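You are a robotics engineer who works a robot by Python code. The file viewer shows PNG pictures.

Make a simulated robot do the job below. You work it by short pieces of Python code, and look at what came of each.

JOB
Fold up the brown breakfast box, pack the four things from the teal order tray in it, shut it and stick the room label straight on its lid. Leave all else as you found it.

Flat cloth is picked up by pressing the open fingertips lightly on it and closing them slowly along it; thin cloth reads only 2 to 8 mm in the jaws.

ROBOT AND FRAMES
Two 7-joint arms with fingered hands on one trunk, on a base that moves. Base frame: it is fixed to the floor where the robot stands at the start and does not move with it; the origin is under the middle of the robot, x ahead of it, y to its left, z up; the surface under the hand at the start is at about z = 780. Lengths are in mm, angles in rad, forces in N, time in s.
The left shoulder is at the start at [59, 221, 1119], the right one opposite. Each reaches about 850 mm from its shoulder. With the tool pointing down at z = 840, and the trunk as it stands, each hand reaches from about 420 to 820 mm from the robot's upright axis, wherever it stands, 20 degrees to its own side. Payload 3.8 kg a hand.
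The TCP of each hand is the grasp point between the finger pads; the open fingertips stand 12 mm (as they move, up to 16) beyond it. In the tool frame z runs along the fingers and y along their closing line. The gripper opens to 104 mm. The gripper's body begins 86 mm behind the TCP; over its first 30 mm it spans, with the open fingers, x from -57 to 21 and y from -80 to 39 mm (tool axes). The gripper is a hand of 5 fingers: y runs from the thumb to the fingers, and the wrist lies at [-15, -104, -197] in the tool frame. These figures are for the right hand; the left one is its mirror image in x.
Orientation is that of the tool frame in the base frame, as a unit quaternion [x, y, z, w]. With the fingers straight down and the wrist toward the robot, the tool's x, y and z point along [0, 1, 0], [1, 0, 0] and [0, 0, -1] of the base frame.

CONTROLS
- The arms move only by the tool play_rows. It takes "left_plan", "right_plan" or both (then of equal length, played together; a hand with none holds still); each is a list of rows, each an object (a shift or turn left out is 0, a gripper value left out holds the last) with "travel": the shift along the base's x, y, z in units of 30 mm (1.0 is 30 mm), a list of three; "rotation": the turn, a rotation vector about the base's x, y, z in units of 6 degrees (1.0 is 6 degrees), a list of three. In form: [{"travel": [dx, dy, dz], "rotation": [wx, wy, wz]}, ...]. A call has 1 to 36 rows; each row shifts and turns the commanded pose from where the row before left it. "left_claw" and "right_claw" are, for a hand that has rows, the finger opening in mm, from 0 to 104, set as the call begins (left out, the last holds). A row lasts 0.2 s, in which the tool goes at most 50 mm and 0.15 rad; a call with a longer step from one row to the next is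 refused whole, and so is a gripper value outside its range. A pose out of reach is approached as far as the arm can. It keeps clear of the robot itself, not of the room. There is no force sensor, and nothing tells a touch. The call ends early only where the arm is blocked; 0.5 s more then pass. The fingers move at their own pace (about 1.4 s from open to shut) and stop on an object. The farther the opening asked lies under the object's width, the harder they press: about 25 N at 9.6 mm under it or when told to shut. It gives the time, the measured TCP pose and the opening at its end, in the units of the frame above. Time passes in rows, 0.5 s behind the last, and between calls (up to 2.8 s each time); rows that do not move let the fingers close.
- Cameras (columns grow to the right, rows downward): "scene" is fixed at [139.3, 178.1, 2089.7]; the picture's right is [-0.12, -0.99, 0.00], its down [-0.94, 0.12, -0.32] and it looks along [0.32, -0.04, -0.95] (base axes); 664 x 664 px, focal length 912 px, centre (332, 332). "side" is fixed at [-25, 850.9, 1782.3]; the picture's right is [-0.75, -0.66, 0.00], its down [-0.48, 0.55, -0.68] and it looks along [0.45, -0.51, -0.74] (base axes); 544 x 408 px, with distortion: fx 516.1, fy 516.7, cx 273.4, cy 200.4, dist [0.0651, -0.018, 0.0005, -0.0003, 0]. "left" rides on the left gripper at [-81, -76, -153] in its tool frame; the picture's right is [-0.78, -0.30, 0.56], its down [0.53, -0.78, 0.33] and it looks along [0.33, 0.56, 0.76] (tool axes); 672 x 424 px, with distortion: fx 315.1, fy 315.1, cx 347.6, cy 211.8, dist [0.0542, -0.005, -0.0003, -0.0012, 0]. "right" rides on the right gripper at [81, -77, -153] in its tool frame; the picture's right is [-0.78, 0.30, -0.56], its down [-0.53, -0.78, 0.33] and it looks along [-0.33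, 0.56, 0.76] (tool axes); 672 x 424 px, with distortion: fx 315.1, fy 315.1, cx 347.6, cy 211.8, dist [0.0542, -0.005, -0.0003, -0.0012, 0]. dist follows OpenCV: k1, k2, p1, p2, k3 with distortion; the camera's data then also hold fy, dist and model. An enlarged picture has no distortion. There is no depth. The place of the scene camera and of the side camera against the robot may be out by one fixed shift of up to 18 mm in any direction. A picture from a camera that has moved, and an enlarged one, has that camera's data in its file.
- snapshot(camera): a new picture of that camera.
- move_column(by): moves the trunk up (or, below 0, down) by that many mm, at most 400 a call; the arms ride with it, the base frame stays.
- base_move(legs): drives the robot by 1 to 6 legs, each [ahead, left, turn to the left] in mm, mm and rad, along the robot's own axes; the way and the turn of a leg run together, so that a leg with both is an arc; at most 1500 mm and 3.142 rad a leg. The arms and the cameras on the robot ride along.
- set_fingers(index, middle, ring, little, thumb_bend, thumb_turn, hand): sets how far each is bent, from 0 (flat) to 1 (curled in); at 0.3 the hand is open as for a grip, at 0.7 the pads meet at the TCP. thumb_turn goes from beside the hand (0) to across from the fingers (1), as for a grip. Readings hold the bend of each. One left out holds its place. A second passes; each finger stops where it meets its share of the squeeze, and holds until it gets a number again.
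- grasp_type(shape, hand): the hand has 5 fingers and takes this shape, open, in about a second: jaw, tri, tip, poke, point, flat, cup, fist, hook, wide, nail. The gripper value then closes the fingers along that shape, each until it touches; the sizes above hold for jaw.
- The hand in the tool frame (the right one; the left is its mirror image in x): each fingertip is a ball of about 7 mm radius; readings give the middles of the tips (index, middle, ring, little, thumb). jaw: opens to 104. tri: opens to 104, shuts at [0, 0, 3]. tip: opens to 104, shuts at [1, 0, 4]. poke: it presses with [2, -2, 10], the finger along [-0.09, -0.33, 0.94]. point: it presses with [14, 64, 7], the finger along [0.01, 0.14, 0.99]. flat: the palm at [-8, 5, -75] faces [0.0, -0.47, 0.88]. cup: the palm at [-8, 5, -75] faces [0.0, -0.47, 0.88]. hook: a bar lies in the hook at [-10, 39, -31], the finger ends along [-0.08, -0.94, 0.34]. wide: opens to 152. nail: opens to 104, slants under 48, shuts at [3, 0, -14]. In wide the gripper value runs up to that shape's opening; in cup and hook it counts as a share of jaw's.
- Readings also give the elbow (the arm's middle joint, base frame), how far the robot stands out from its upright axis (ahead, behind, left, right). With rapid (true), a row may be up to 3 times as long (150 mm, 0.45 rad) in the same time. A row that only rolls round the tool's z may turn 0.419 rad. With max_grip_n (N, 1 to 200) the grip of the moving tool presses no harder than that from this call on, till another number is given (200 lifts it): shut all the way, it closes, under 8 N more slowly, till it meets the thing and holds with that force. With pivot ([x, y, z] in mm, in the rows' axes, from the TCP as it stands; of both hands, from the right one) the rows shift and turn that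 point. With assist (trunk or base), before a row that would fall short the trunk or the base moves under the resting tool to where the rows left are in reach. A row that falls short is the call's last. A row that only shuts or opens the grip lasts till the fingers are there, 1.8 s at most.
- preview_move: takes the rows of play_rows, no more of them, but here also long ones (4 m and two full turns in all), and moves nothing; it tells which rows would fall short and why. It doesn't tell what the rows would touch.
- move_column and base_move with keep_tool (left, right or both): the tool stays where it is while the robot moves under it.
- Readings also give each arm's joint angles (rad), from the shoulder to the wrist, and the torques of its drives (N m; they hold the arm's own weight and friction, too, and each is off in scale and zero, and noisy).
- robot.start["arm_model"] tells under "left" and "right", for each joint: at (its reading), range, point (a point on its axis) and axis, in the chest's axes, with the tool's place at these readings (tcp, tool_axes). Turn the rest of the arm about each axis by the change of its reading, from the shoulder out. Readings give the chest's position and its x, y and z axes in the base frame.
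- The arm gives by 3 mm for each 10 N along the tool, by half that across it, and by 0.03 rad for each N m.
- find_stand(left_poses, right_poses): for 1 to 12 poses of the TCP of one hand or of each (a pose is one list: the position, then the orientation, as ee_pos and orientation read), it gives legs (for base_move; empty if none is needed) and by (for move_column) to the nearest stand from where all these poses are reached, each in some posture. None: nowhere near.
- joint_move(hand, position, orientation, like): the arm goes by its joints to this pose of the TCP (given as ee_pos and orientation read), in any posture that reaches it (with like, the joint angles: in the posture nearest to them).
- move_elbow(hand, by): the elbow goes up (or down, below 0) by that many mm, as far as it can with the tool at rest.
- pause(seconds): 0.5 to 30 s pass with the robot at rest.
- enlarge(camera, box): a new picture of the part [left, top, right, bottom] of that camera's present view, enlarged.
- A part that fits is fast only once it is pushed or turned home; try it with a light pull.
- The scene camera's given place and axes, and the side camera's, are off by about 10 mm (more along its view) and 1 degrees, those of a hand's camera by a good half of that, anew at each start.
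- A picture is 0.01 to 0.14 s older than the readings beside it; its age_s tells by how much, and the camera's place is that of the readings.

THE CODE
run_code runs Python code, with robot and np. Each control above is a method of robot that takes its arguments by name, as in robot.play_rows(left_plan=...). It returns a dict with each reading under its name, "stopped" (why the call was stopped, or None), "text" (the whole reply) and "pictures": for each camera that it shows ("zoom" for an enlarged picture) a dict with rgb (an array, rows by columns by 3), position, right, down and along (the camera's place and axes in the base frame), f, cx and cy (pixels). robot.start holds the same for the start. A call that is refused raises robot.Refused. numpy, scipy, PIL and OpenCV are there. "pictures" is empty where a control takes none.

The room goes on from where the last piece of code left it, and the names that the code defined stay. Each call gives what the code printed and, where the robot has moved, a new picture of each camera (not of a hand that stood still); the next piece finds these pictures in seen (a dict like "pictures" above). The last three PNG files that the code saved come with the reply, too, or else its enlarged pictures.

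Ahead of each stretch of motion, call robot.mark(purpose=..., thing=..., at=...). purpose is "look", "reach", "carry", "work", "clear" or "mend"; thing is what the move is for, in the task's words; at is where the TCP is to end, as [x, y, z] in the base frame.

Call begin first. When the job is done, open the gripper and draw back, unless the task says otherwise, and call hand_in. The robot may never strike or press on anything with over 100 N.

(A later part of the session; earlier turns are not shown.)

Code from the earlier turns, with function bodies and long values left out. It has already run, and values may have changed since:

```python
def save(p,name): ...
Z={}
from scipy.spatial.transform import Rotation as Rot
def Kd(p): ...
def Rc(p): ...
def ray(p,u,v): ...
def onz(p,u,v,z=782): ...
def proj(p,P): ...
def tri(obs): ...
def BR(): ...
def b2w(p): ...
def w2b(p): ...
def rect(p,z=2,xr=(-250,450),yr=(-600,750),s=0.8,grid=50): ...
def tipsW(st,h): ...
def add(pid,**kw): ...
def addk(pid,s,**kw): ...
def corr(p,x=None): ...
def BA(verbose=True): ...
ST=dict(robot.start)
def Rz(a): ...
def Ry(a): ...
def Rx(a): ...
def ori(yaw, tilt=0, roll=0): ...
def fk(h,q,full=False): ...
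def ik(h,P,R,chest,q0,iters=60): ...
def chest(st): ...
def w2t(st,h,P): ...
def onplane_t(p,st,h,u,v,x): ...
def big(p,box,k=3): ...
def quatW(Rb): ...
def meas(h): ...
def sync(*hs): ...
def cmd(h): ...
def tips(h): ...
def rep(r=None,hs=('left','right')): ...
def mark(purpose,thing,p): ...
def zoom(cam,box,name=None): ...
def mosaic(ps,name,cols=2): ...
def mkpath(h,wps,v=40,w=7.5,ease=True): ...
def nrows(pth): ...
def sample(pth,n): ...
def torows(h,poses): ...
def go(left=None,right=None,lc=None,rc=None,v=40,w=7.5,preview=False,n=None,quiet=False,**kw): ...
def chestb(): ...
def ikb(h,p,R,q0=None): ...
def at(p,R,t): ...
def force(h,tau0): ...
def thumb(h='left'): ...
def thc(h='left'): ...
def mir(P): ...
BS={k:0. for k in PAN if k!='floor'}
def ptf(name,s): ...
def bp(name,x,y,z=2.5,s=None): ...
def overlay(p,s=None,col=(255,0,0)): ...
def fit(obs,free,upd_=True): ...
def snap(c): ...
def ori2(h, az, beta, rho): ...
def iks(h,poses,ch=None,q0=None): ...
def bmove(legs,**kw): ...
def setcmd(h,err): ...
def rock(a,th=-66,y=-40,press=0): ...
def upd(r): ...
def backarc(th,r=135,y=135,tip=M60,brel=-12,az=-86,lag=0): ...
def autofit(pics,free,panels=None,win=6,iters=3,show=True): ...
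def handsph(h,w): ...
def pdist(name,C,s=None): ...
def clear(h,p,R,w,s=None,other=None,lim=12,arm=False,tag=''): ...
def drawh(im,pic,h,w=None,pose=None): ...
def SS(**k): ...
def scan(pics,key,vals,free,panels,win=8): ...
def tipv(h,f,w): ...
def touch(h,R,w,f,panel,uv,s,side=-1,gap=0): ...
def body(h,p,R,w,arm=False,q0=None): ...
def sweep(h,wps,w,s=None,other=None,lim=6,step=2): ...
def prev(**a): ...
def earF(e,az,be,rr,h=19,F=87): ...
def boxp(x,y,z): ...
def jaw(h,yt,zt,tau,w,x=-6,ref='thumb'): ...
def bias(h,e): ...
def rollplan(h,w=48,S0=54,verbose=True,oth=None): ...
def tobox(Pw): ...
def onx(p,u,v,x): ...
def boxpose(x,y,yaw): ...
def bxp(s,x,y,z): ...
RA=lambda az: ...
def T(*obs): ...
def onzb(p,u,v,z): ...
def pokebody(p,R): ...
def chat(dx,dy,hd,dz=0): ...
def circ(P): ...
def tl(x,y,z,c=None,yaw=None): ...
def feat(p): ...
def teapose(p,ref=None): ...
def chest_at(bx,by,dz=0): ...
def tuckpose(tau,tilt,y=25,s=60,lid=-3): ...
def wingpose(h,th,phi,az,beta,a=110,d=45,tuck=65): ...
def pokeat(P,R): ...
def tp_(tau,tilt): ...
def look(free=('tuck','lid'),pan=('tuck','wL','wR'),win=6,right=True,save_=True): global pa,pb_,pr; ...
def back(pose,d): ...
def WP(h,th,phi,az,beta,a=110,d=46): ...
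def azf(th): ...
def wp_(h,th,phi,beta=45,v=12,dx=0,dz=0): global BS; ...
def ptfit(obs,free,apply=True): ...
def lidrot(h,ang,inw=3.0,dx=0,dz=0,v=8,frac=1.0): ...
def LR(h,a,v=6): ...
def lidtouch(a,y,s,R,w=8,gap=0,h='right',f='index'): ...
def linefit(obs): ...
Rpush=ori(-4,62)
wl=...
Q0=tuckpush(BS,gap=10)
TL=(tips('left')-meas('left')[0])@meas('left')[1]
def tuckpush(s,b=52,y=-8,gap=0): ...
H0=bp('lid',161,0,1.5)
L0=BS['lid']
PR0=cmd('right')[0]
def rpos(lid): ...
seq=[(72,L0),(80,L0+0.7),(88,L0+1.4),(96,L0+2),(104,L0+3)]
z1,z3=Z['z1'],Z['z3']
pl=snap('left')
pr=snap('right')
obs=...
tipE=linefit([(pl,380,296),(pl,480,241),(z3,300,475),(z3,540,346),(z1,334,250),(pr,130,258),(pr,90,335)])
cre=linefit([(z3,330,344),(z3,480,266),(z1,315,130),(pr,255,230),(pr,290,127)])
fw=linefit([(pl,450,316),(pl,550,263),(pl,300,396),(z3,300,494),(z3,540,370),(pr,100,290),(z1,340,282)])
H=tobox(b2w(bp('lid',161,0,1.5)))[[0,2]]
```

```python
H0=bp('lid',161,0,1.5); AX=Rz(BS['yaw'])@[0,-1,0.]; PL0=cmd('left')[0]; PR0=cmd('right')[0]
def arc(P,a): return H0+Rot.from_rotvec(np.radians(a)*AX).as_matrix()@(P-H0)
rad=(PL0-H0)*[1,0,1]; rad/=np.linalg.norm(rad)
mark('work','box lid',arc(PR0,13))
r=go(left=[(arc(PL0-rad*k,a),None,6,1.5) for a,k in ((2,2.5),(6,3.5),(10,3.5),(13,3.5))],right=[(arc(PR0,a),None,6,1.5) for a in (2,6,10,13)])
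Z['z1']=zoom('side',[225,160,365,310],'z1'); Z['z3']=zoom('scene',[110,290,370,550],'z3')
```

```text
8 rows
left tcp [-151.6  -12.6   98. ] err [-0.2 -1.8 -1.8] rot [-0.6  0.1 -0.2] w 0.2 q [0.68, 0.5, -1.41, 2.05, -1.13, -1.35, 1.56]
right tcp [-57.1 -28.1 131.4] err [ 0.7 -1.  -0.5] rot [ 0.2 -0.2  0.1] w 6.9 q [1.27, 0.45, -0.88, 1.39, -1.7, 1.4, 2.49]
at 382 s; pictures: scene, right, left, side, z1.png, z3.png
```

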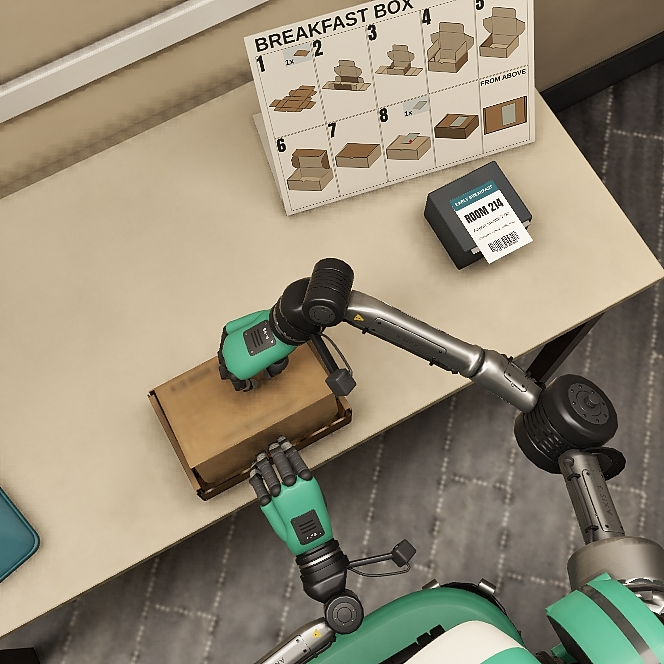

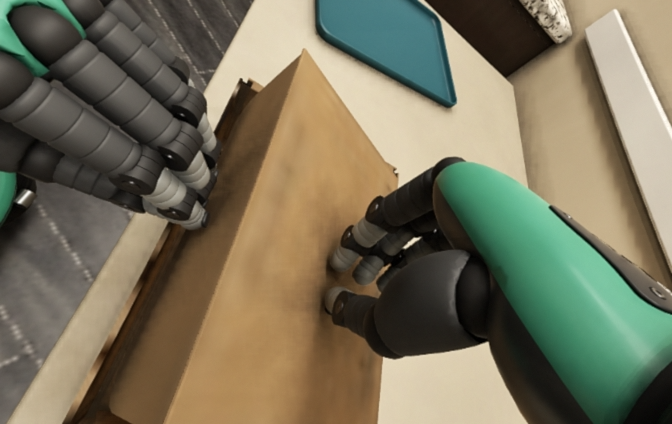

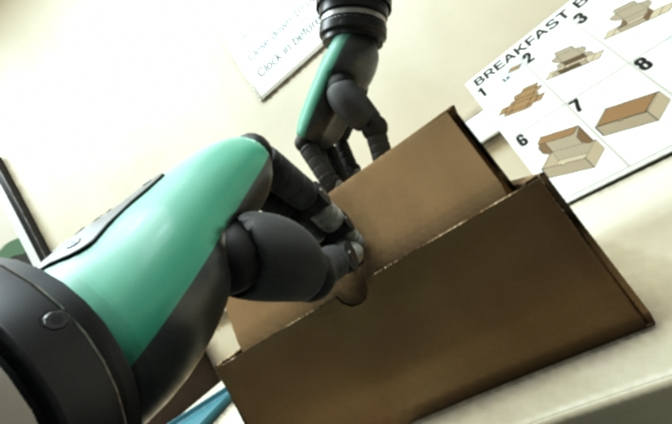

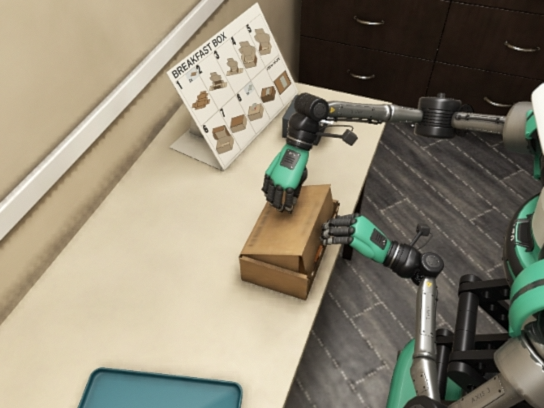

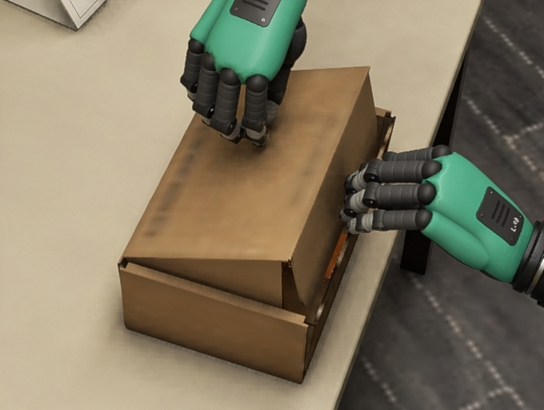

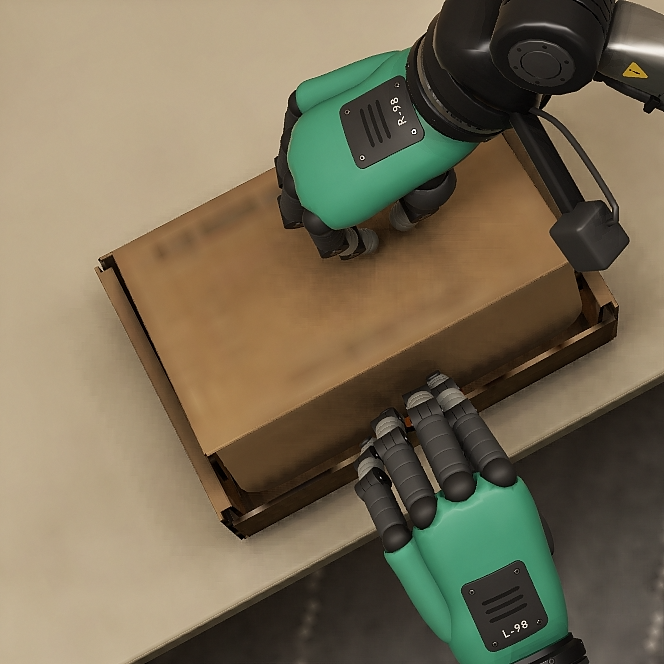

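```python
z1,z3=Z['z1'],Z['z3']
obs=[(z3,99,258,'B',161,117,0),(z3,206,456,'lid',311,108,0),(z3,220,521,'SL',-78,202,0),(z3,618,307,'SR',-78,-202,0),
(z1,125,327,'SL',78,118,0),(z1,119,265,'SL',78,202,0),(z1,289,260,'lid',311,108,0),(z1,369,66,'lid',311,-108,0),(z1,302,382,'SL',-78,118,0)]
BS['lid']=67; ptfit(obs,['x','y','yaw','lid']); BS['tuck']=103
H0=bp('lid',161,0,1.5); AX=Rz(BS['yaw'])@[0,-1,0.]; PL0=cmd('left')[0]; PR0=cmd('right')[0]
phi=BS['lid']-(90-BS['B']); rem=88-phi; print(phi,H0,arc(PR0,rem),pdist('lid',tips('right'))-7)
mark('work','box lid',arc(PR0,rem))
wl=[(PL0+[0,0,1],None,6,2),(PL0+[-1,0,2],None,6,2),(PL0+[-10,0,4],None,6,2),(PL0+[-32,4,12],None,14,2)]
wr=[(arc(PR0,rem*k/4),None,6,2) for k in (1,2,3,4)]
r=go(left=wl,right=wr)
Z['z1']=zoom('side',[225,175,365,310],'z1'); Z['z3']=zoom('scene',[110,290,370,550],'z3'); print(tips('right'))
```

```text
B 161 117 [-0.2  0.6]
   lid 311 108 [ 0.1 -0.2]
   SL -78 202 [ 0.8 -1.2]
   SR -78 -202 [ 0.7 -0.3]
   SL 78 118 [-1.1 -0.2]
   SL 78 202 [0.4 1.9]
   lid 311 108 [ 0.1 -0.1]
   lid 311 -108 [ 1.2 -0.3]
   SL -78 118 [-1.1  1.7]
{'x': -68.3, 'y': -2.6, 'yaw': -0.2, 'lid': 67.3}
66.27325498424217 [11.1 -2.9 84.5] [-70.5 -27.  103. ] [ 2.4  8.2 17.8 36.   3.4]
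9 rows
left tcp [-183.8   -8.6  109.5] err [-0.4 -1.8 -2.3] rot [-0.5  0.3 -0. ] w 0.2 q [0.64, 0.52, -1.43, 2.15, -1.18, -1.4, 1.5]
right tcp [-70.4 -28.7 103. ] err [ 0.1 -1.7 -0. ] rot [ 0.2 -0.3  0.2] w 8.5 q [1.21, 0.48, -0.9, 1.46, -1.72, 1.35, 2.49]
[[-74.  -16.8  99.5]
 [-58.2 -20.2  98.9]
 [-40.2 -21.3 101.6]
 [-25.5 -23.7 115. ]
 [-72.  -40.8  99.4]]
at 384 s; pictures: scene, right, left, side, z1.png, z3.png
```

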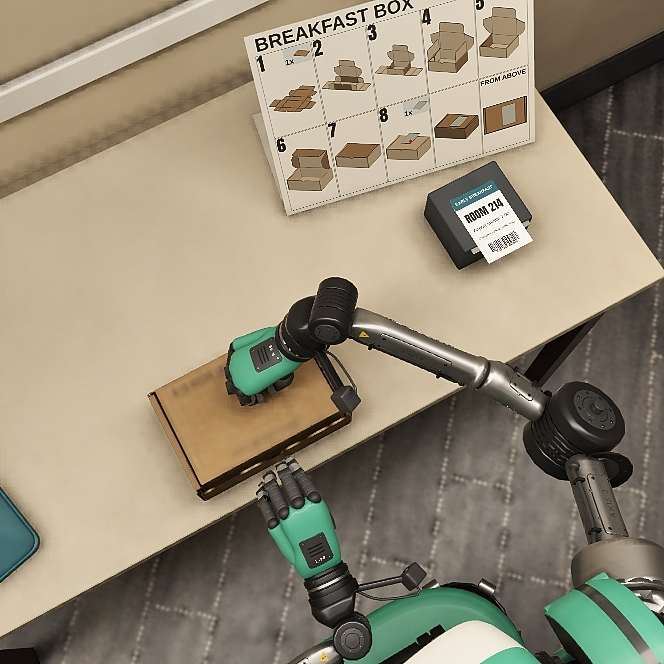

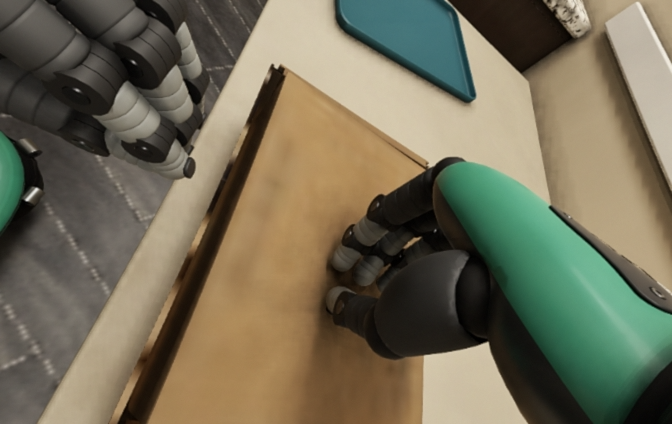

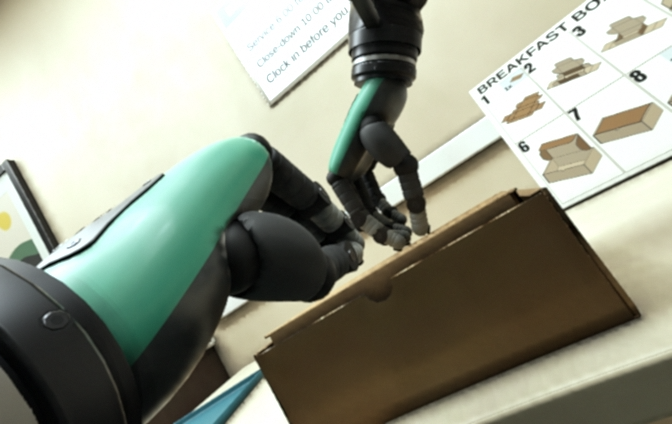

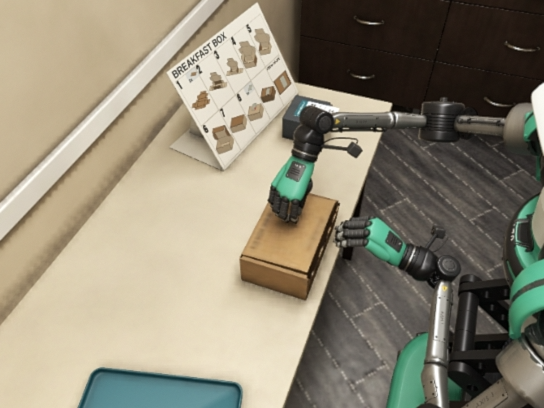

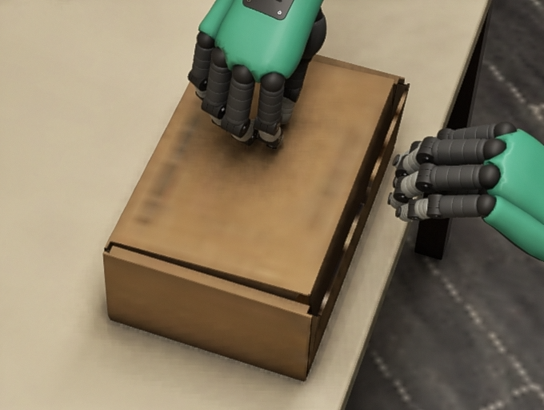

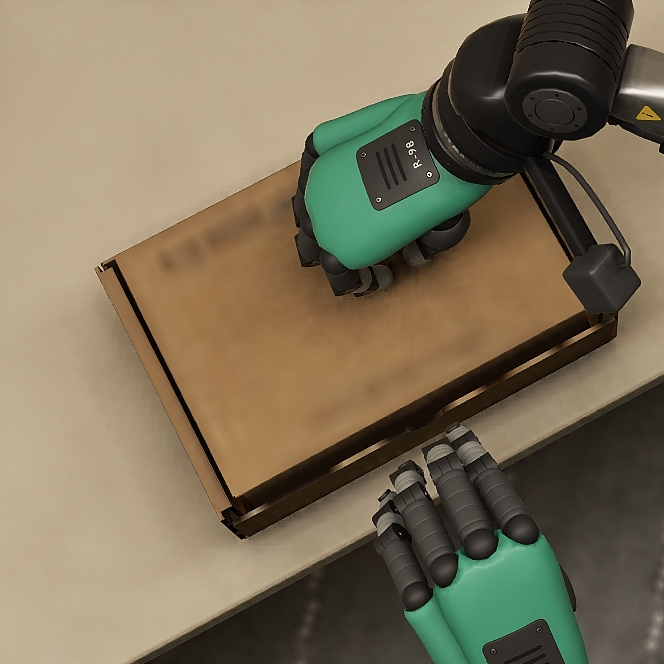

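```python
p0=cmd('right')[0]; tq0=np.array(ST['right_joint torques'])
r=go(right=[(p0+[0,0,-7.5],None,2.5)])
print(tips('right'),np.array(ST['right_joint torques'])-tq0)
Z['z1']=zoom('side',[225,175,365,310],'z1'); Z['z2']=zoom('left',[230,160,660,424],'z2')
```

```text
4 rows
right tcp [-70.  -27.4  95.4] err [ 0.4 -0.5 -0.1] rot [ 0.3 -0.2  0.2] w 9.4 q [1.19, 0.48, -0.9, 1.46, -1.72, 1.34, 2.48]
[[-73.6 -15.5  91.9]
 [-57.8 -19.   91.3]
 [-39.8 -20.1  93.9]
 [-25.1 -22.5 107.4]
 [-73.7 -39.2  92.1]] [-0.5  0.7  0.2 -0.  -0.1 -0.  -0. ]
at 385 s; pictures: scene, right, side, z1.png, z2.png
```

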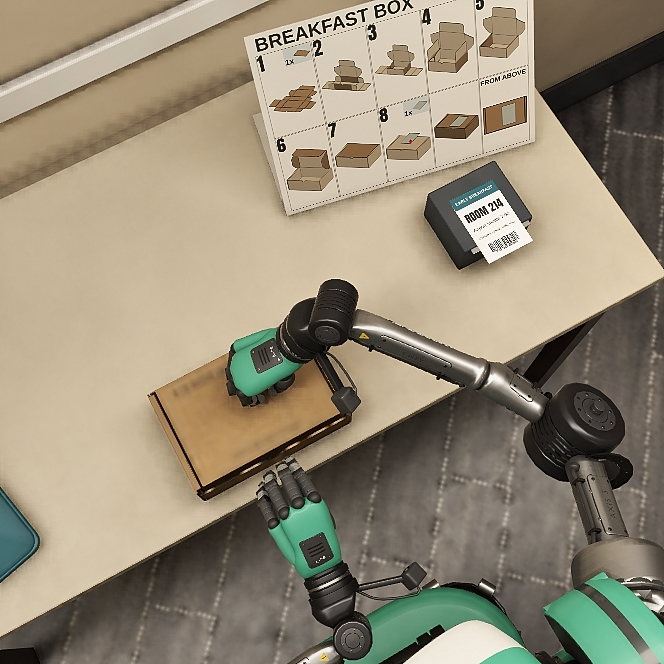

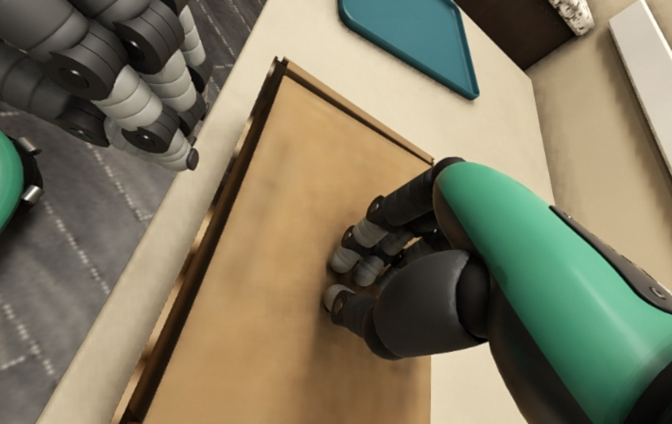

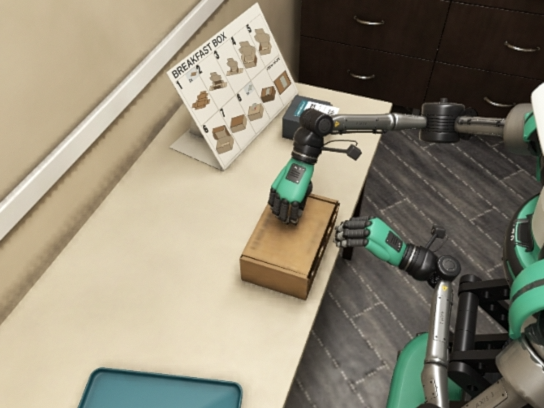

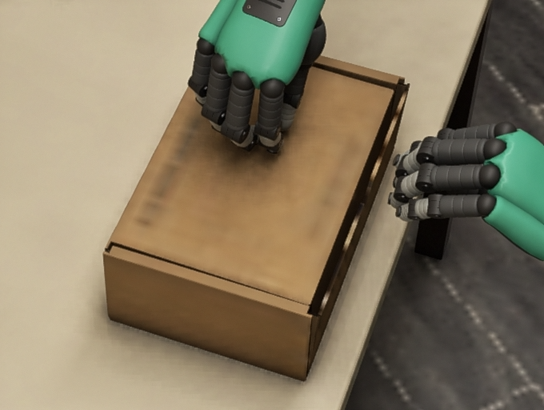

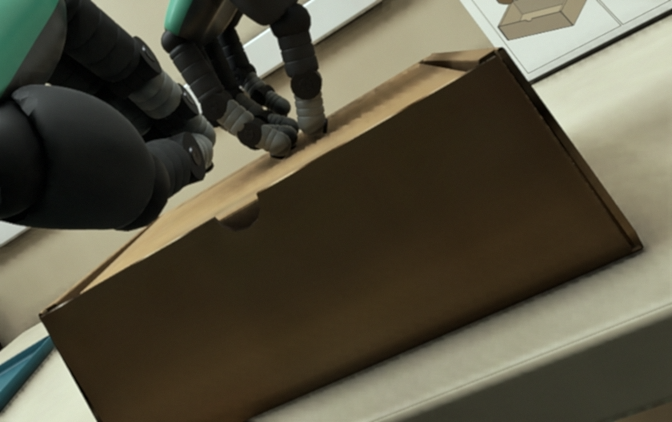

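```python
p0=cmd('right')[0]
mark('clear','box lid',p0+[0,0,22])
r=go(right=[(p0+[0,0,6],None,3),(p0+[0,-3,22],None,8)])
Z['z1']=zoom('side',[225,175,365,310],'z1'); Z['z2']=zoom('left',[230,160,660,424],'z2')
```

```text
6 rows
right tcp [-71.4 -32.9 115.9] err [-0.9 -2.9 -1.6] rot [ 0.2 -0.1  0.1] w 6.9 q [1.22, 0.49, -0.88, 1.47, -1.7, 1.37, 2.5]
at 387 s; pictures: scene, right, side, z1.png, z2.png
```

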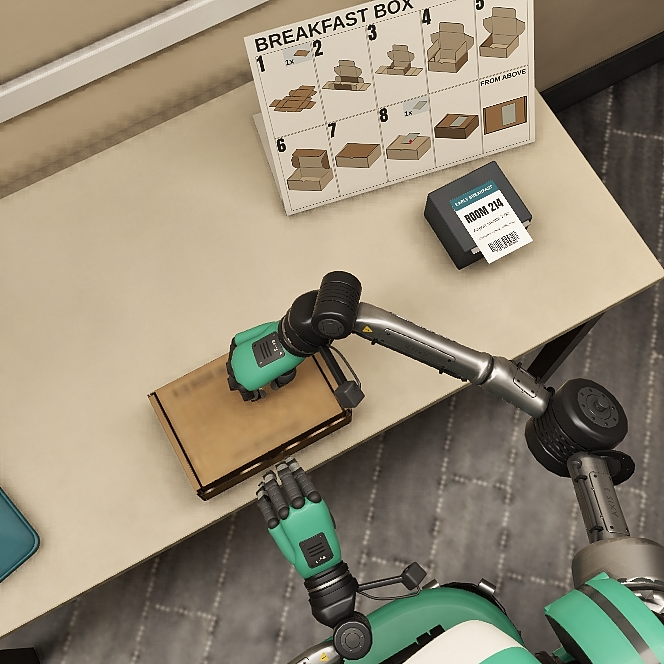

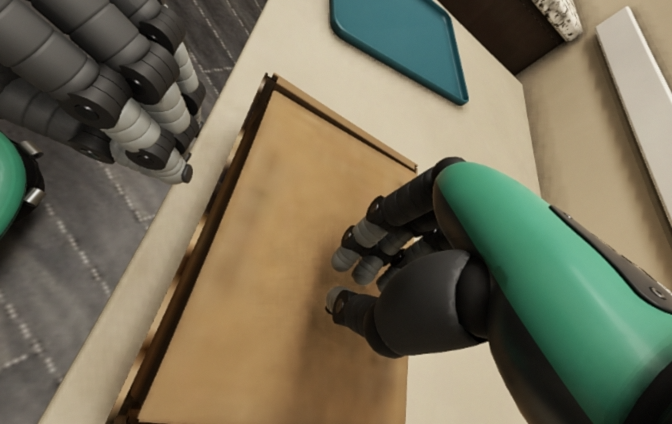

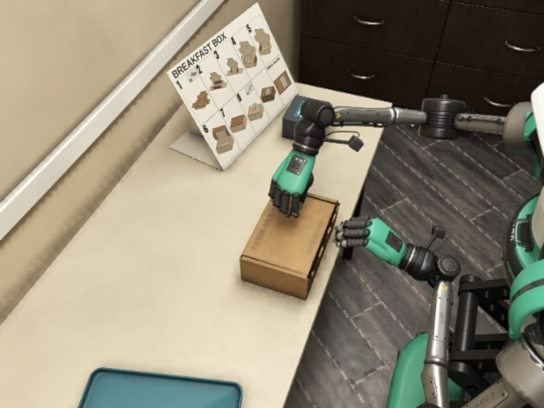

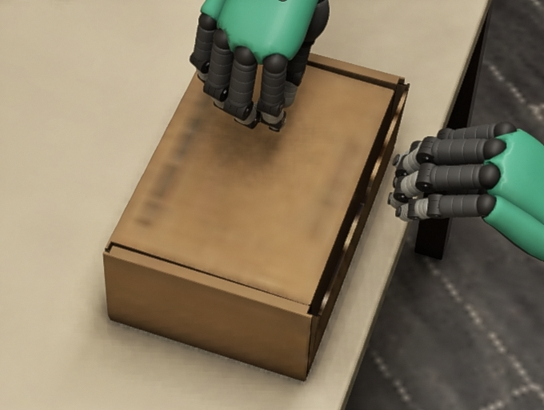

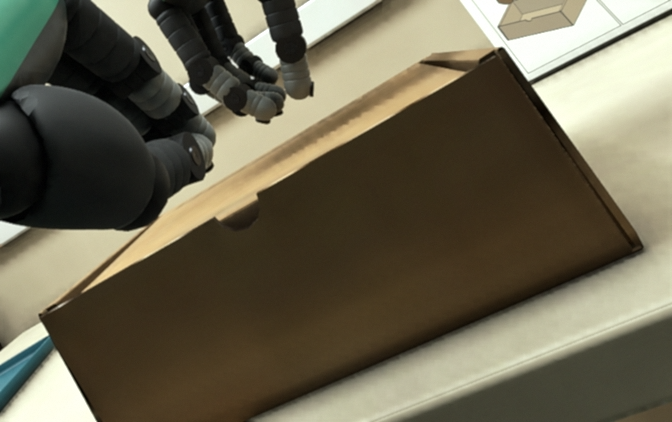

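```python
a,b=Z['lb1'],Z['lb2']; LB={}
for nm,(u,v),(u2,v2) in [('FL',(175,263),(169,191)),('FR',(395,151),(222,94)),('NR',(603,463),(459,146)),('NL',(379,580),(414,246)),('barL',(297,531),(353,251)),('barR',(592,378),(415,122)),('prBL',(226,611),(318,383))]:
    P,res=T((a,u,v),(b,u2,v2)); LB[nm]=w2b(P); print(nm,LB[nm],res)
ax=(LB['FL']+LB['FR']-LB['NL']-LB['NR'])/2; print(np.linalg.norm(ax),np.degrees(np.arctan2(ax[1],ax[0])),np.degrees(np.arcsin(ax[2]/np.linalg.norm(ax))),np.linalg.norm(LB['NL']-LB['NR']))
z1=Z['z1']; z3=zoom('scene',[110,290,370,550],'z3')
```

```text
FL [  63.  -404.5   74.9] [0.9, 0.9]
FR [  62.4 -479.3   76.5] [0.8, 0.8]
NR [ -51.6 -478.8   77.8] [0.7, 0.7]
NL [ -51.5 -403.6   77.1] [1.0, 1.0]
barL [ -27.2 -391.1   76.8] [1.0, 1.0]
barR [ -27.2 -491.    76.3] [0.8, 0.8]
prBL [ -18.4 -383.6    3. ] [1.2, 1.2]
114.21610361965718 -0.3303567559336206 -0.8714507896004542 75.17617715672002
at 387 s; pictures: z3.png
```

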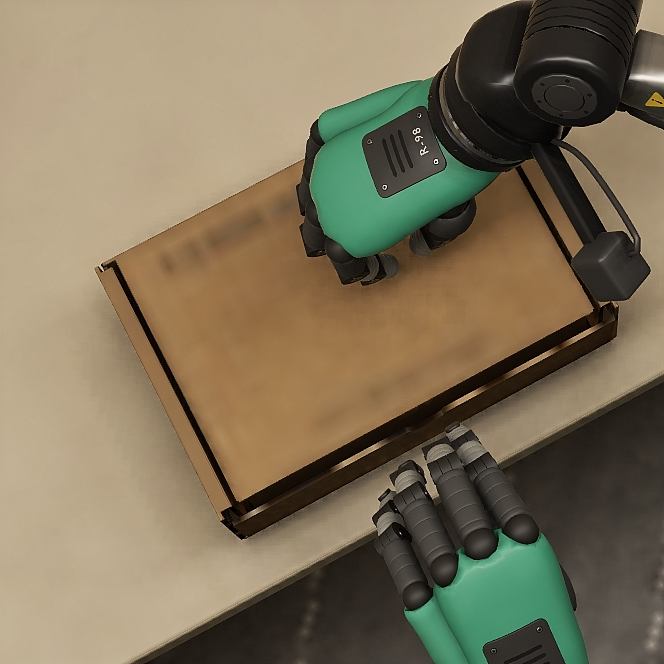

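```python
BS.update(lid=93.5,tuck=86,wL=91,wR=91)
Rlab=ori(-0.3,76); PL_=at([-41.0,-433.5,77.3],Rlab,[0,0,3.3]); print(PL_)
pre=PL_+[-38,0,2]
wr=[((-85,-120,160),ori(62,16)),((-120,-330,150),ori(18,58)),(pre+[-25,5,16],Rlab,30),(pre,Rlab,14)]
wl=[((-200,60,150),ori(-12,55)),((-130,120,170),ori(-42,32)),((-50,95,150),ori(-60,20))]
print(prev(right=wr+[(PL_,Rlab),(PL_+[-5,0,70],None),((-113,-15,150),None),((-113,-15,111),None)]))
print(prev(left=wl+[((-20,-22,95),None)]))
sweep('right',wr,[8,30],lim=20); sweep('left',wl,2,lim=20)
```

```text
[ -44.2 -433.5   78.1]
right hand would fall short: row 32 (row 32: the arm would meet the other arm; short by 26.0 mm and 0.0 rad; another posture of the arm reaches the last pose; with assist the robot looks for a place from which the rows are in reach)
False
left hand would fall short: row 3, 4, 5 (row 3: joint 4 at its end (1 is at the shoulder); short by 4.0 mm and 0.017 rad; another posture of the arm reaches the last pose; with assist the robot looks for a place from which the rows are in reach)
False
sweep right 19 {}
sweep left 11 {}
at 387 s; pictures: scene, side
```

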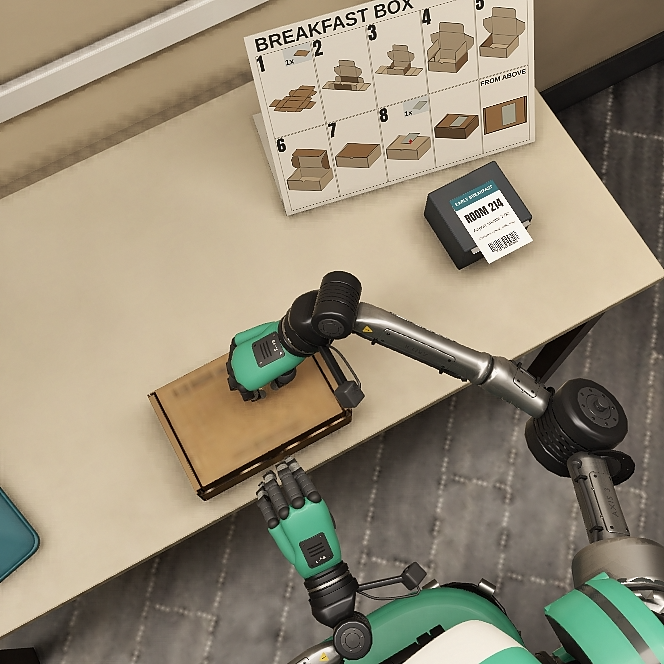

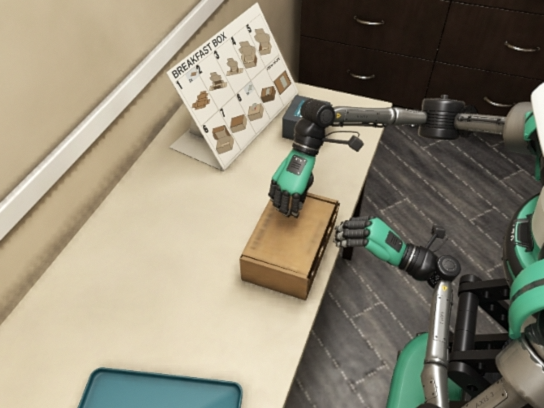

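```python
wl=[((-168,15,138),ori(-10,54)),((-115,70,158),ori(-36,34)),((-50,95,150),ori(-60,20))]
ok=prev(left=wl,right=wr)
pa_={h:mkpath(h,w_) for h,w_ in (('left',wl),('right',wr))}; N=max(nrows(p) for p in pa_.values()); S={h:sample(p,N) for h,p in pa_.items()}; dm=[]
for k in range(N):
    B_=[body(h,w2b(S[h][k][0]),BR().T@S[h][k][1],10) for h in S]; dm.append(round(float((np.linalg.norm(B_[0][1][:,None]-B_[1][1][None],axis=2)-B_[0][2][:,None]-B_[1][2][None]).min())))
print(dm)
if ok and min(dm)>25:
    mark('reach','room label',PL_)
    r=go(left=wl,right=wr,rc=30)
    Z['lr1']=zoom('right',[200,100,520,400],'z1'); Z['z2']=zoom('side',[270,85,400,180],'z2')
```

```text
every row is in reach
[83, 84, 97, 119, 142, 169, 198, 228, 259, 291, 323, 354, 383, 412, 432, 446, 453, 457, 460]
19 rows
left tcp [-50.8  94.3 148.6] err [-0.8 -0.7 -1.4] rot [0.1 0.5 0.1] w 0.2 q [1.63, 0.94, -1.55, 1.7, 1.95, -0.59, -0.54]
right tcp [ -81.6 -435.9   78. ] err [ 0.6 -2.4 -2.1] rot [ 0.2 -0.1  0.3] w 28.5 q [0.03, 0.19, 0.53, 1.59, -0.61, 0.64, 0.95]
at 391 s; pictures: scene, right, left, side, z1.png, z2.png
```

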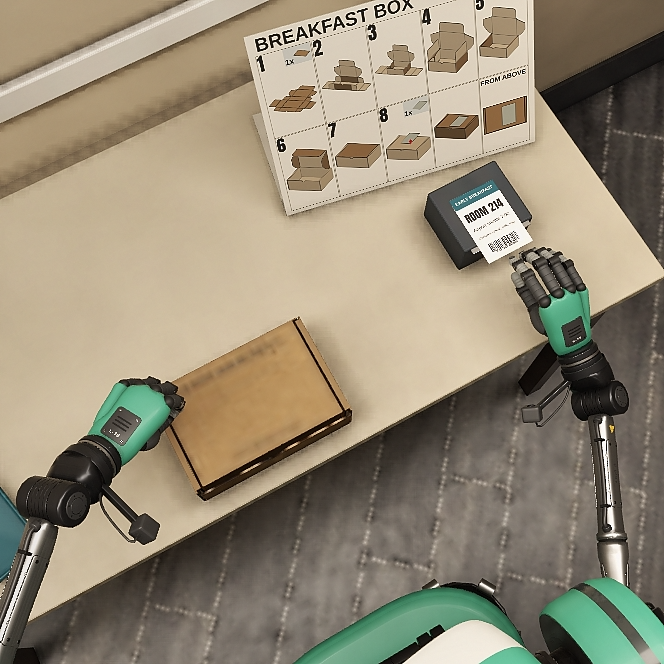

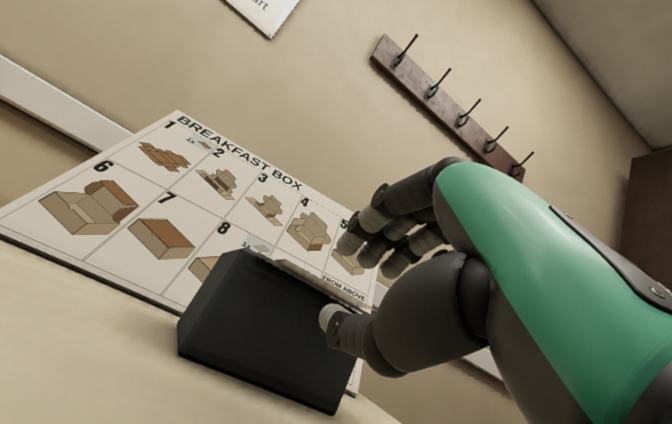

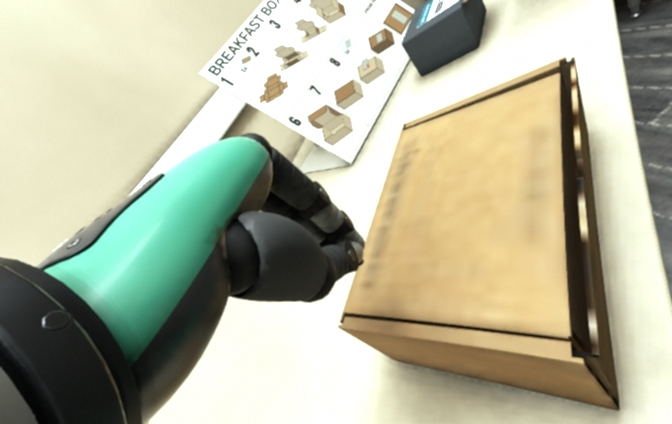

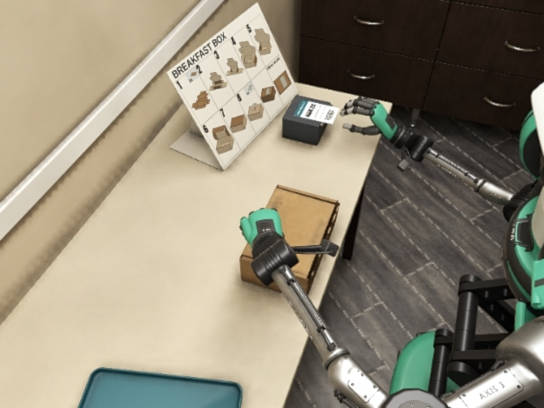

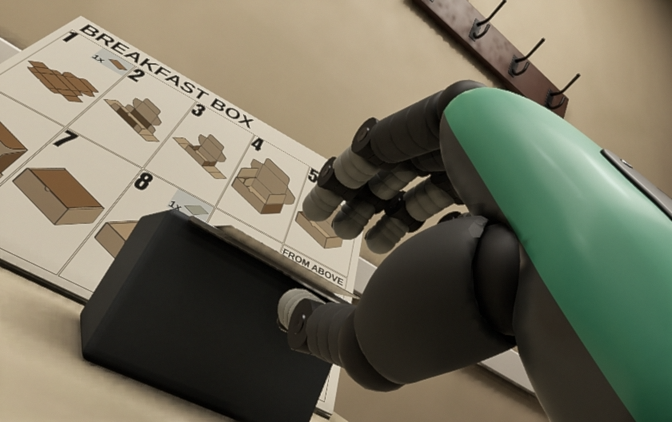

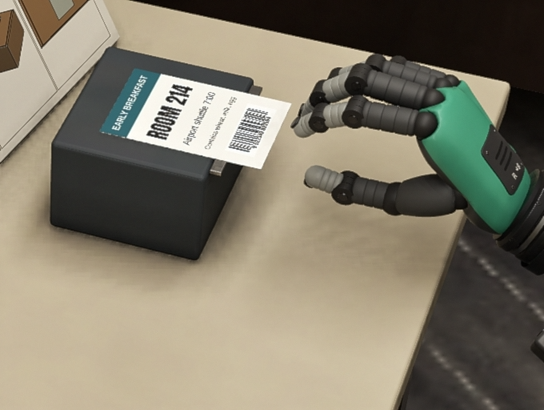

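```python
zr=zoom('right',[235,235,315,295],'z1'); zs=zoom('scene',[470,215,560,305],'z3')
print(tips('right'))
for nm in ('NL','NR','barL'): print(nm,proj(corr(zr),b2w(LB[nm])[None]),proj(corr(zs),b2w(LB[nm])[None]))
print(proj(corr(zs),tipsW(ST,'right'))); print(proj(corr(Z['z2']),tipsW(ST,'right')))
```

```text
[[ -72.5 -430.1   98.4]
 [ -72.7 -447.    98.4]
 [ -76.3 -463.6   99.4]
 [ -87.5 -478.2  103.8]
 [ -83.6 -435.9   54.8]]
NL [[406.3 155.4]] [[143.9 362.7]]
NR [[1043.1  512.8]] [[466.7 192.2]]
barL [[220.2  98.5]] [[ 25.4 291.7]]
[[334.2 349.1]
 [408.5 311. ]
 [491.5 285.6]
 [591.2 290.4]
 [348.3 462.2]]
[[304.7 126.9]
 [311.6 112.2]
 [323.3  97.8]
 [345.7  83.7]
 [315.9 176.6]]
at 391 s; pictures: z1.png, z3.png
```

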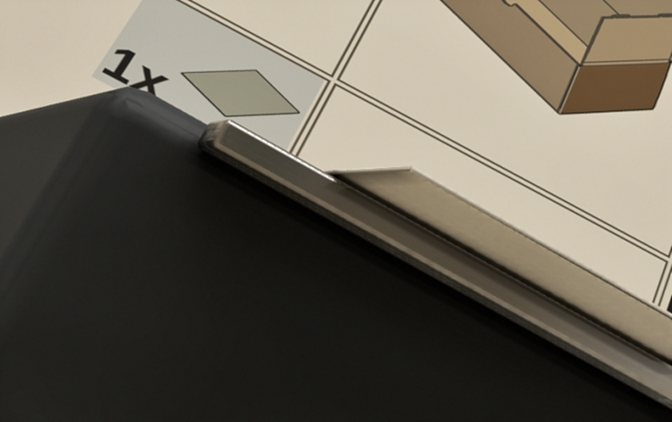

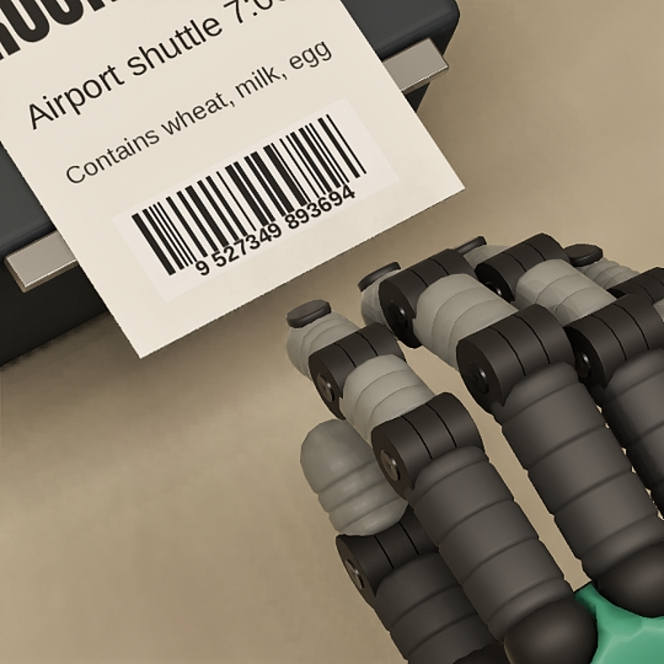

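```python
pg=np.array([-44.2,-432.5,78.8])
go(right=[(pg,Rlab,12)],quiet=True)
r=go(right=[(pg,None)],rc=0,n=4,max_grip_n=8)
print(tips('right'),(tips('right')-meas('right')[0])@meas('right')[1])
Z['z1']=zoom('right',[220,180,420,360],'z1'); Z['z2']=zoom('side',[270,85,380,165],'z2')
```

```text
4 rows
right tcp [ -45.5 -434.4   77.1] err [-1.3 -1.9 -1.7] rot [-0.2 -0.4  0. ] w 0.0 q [0.15, 0.21, 0.49, 1.48, -0.62, 0.64, 0.91]
[[ -39.8 -427.9   80.7]
 [ -41.  -444.9   81.2]
 [ -43.8 -462.7   80.2]
 [ -57.  -477.    81.4]
 [ -43.9 -434.7   69.7]] [[  6.6   4.9   4.7]
 [-10.4   5.    3.5]
 [-28.3   3.4   1.1]
 [-42.6   1.4 -11.9]
 [ -0.2  -6.8   3.3]]
at 394 s; pictures: scene, right, side, z1.png, z2.png
```

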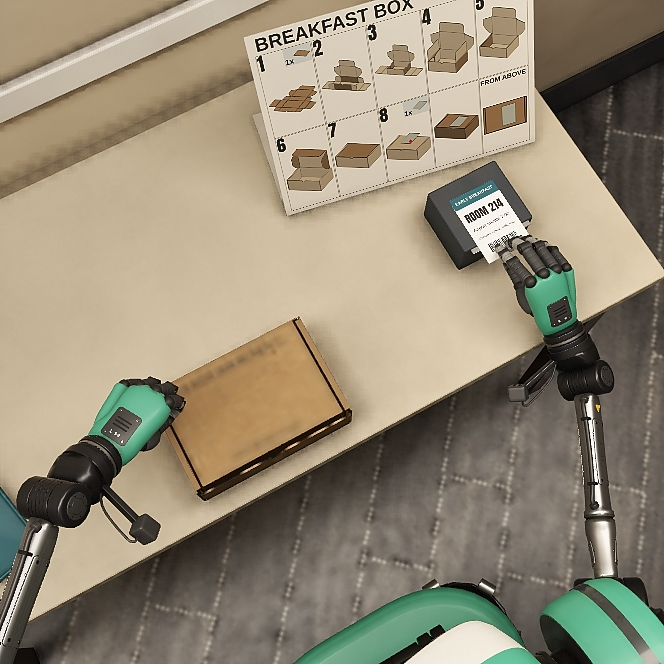

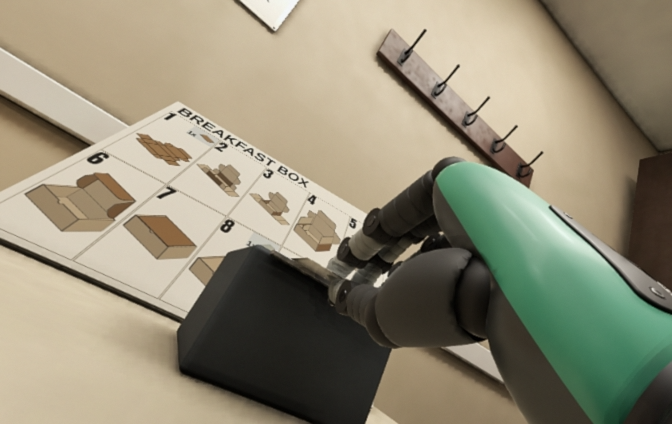

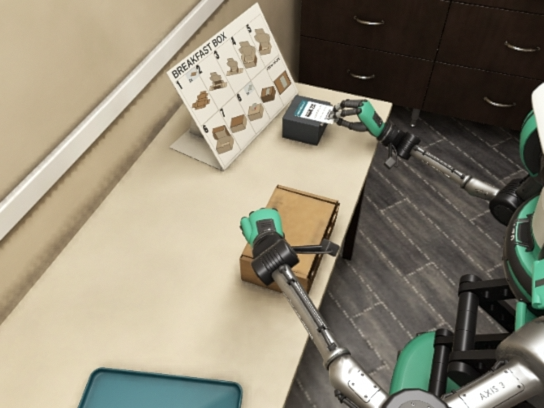

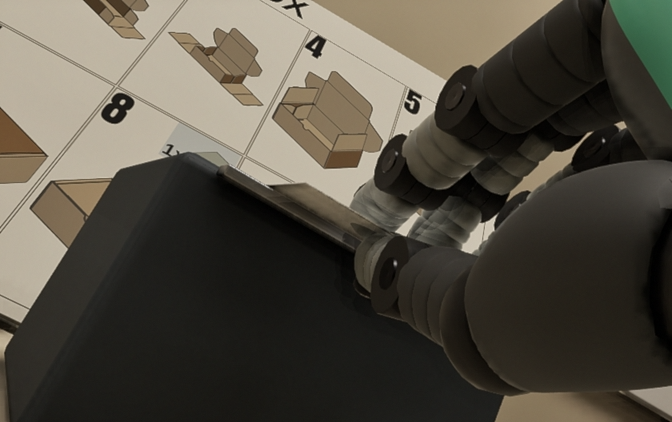

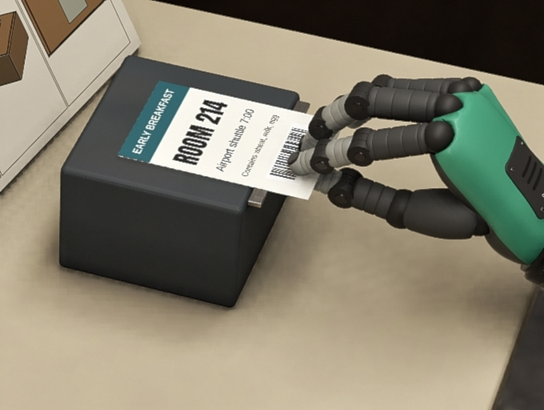

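```python
mark('carry','room label',(-113,-15,111))
p0=cmd('right')[0]
r=go(right=[(p0+[0,0,8],None,3),(p0+[0,0,30],None,7)])
print((tips('right')-meas('right')[0])@meas('right')[1])
Z['z1']=zoom('right',[200,180,420,380],'z1'); Z['z2']=zoom('side',[270,75,380,160],'z2'); Z['z3']=zoom('scene',[415,150,575,310],'z3')
```

```text
7 rows
right tcp [ -41.9 -435.6  107.7] err [ 2.3 -3.1 -1.1] rot [-0.  -0.3  0.1] w 0.0 q [0.13, 0.25, 0.47, 1.57, -0.62, 0.55, 0.97]
[[  7.6   5.1   5. ]
 [-10.4   5.    3.5]
 [-27.6   1.8   0.1]
 [-42.6   1.4 -11.9]
 [ -0.2  -6.8   3.3]]
at 396 s; pictures: scene, right, side, z1.png, z2.png, z3.png
```

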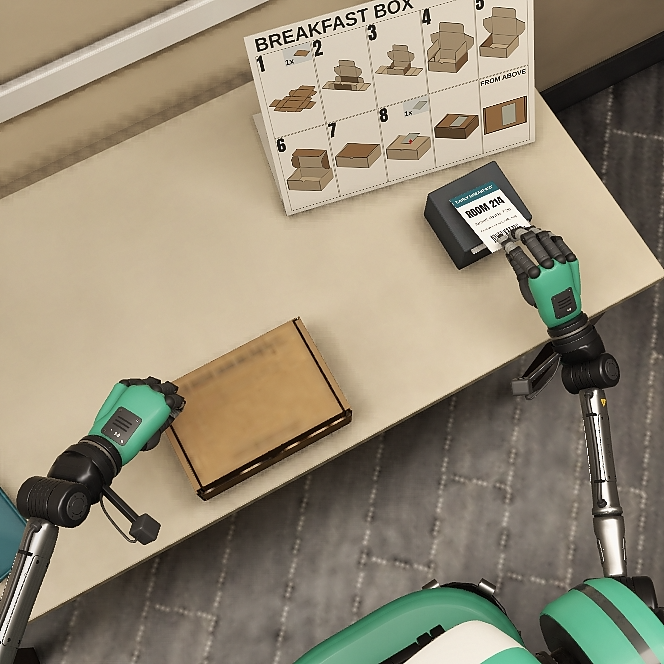

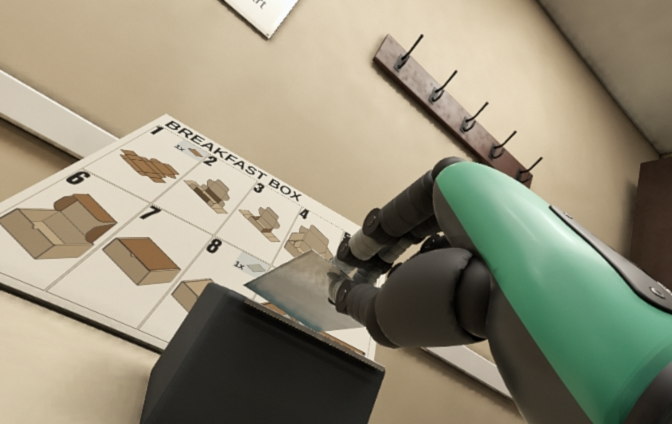

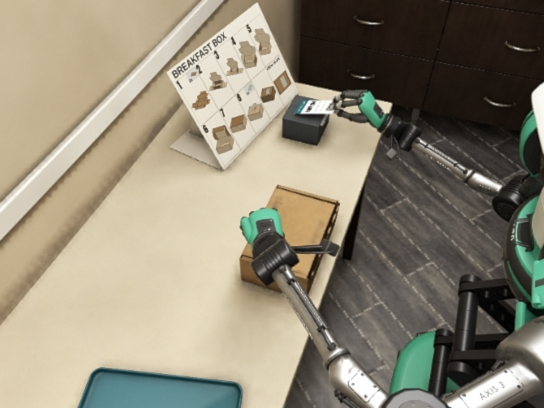

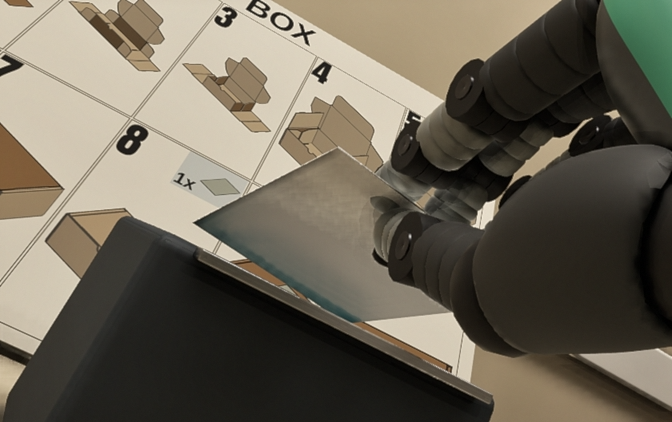

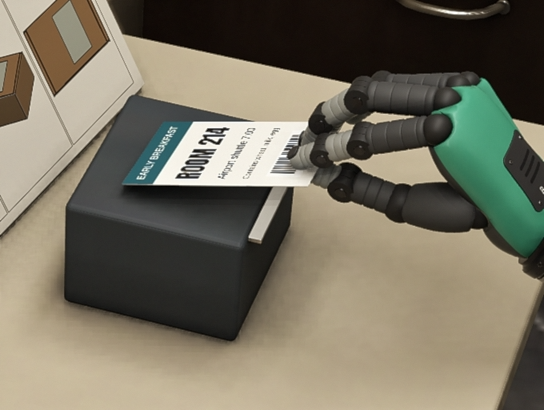

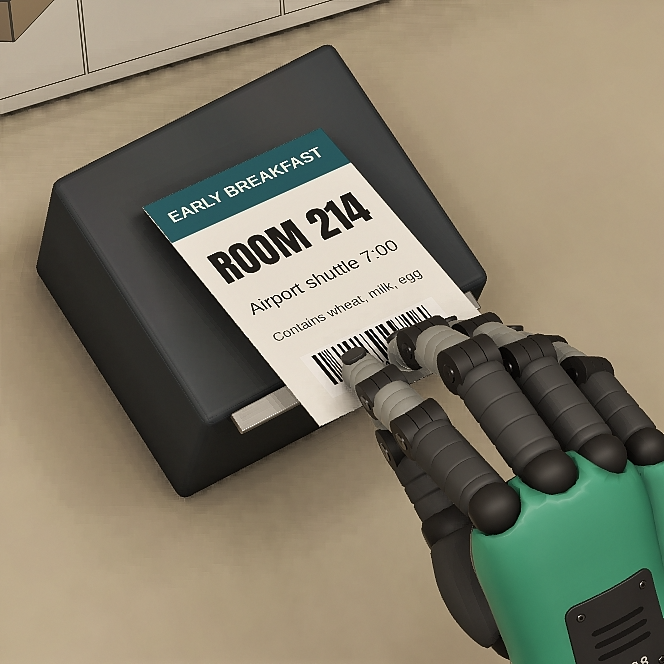

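```python
r=upd(robot.grasp_type(shape='poke',hand='left')); print((tips('left')-meas('left')[0])@meas('left')[1])
wr=[((-48,-430,140),None,16),((-95,-300,158),None,35),((-113,-60,150),None,35),((-113,-14,140),None,20)]
print(prev(right=wr))
r=go(right=wr)
Z['z1']=zoom('right',[200,180,420,380],'z1'); Z['z2']=zoom('side',[250,165,380,265],'z2'); Z['z3']=zoom('scene',[140,300,360,520],'z3')
```

```text
[[ -2.    0.7   3.5]
 [  8.9  -4.2 -42.3]
 [ 24.1  -7.6 -53.1]
 [ 37.9  -8.9 -57.8]
 [-13.4   2.2 -35.5]]
every row is in reach
True
17 rows
right tcp [-112.4  -16.2  138.4] err [ 0.6 -2.2 -1.6] rot [-0.  -0.3 -0.2] w 0.0 q [0.1, 0.21, -0.72, 1.96, 1.3, 0.76, -1.44]
at 403 s; pictures: scene, right, side, z1.png, z2.png, z3.png
```

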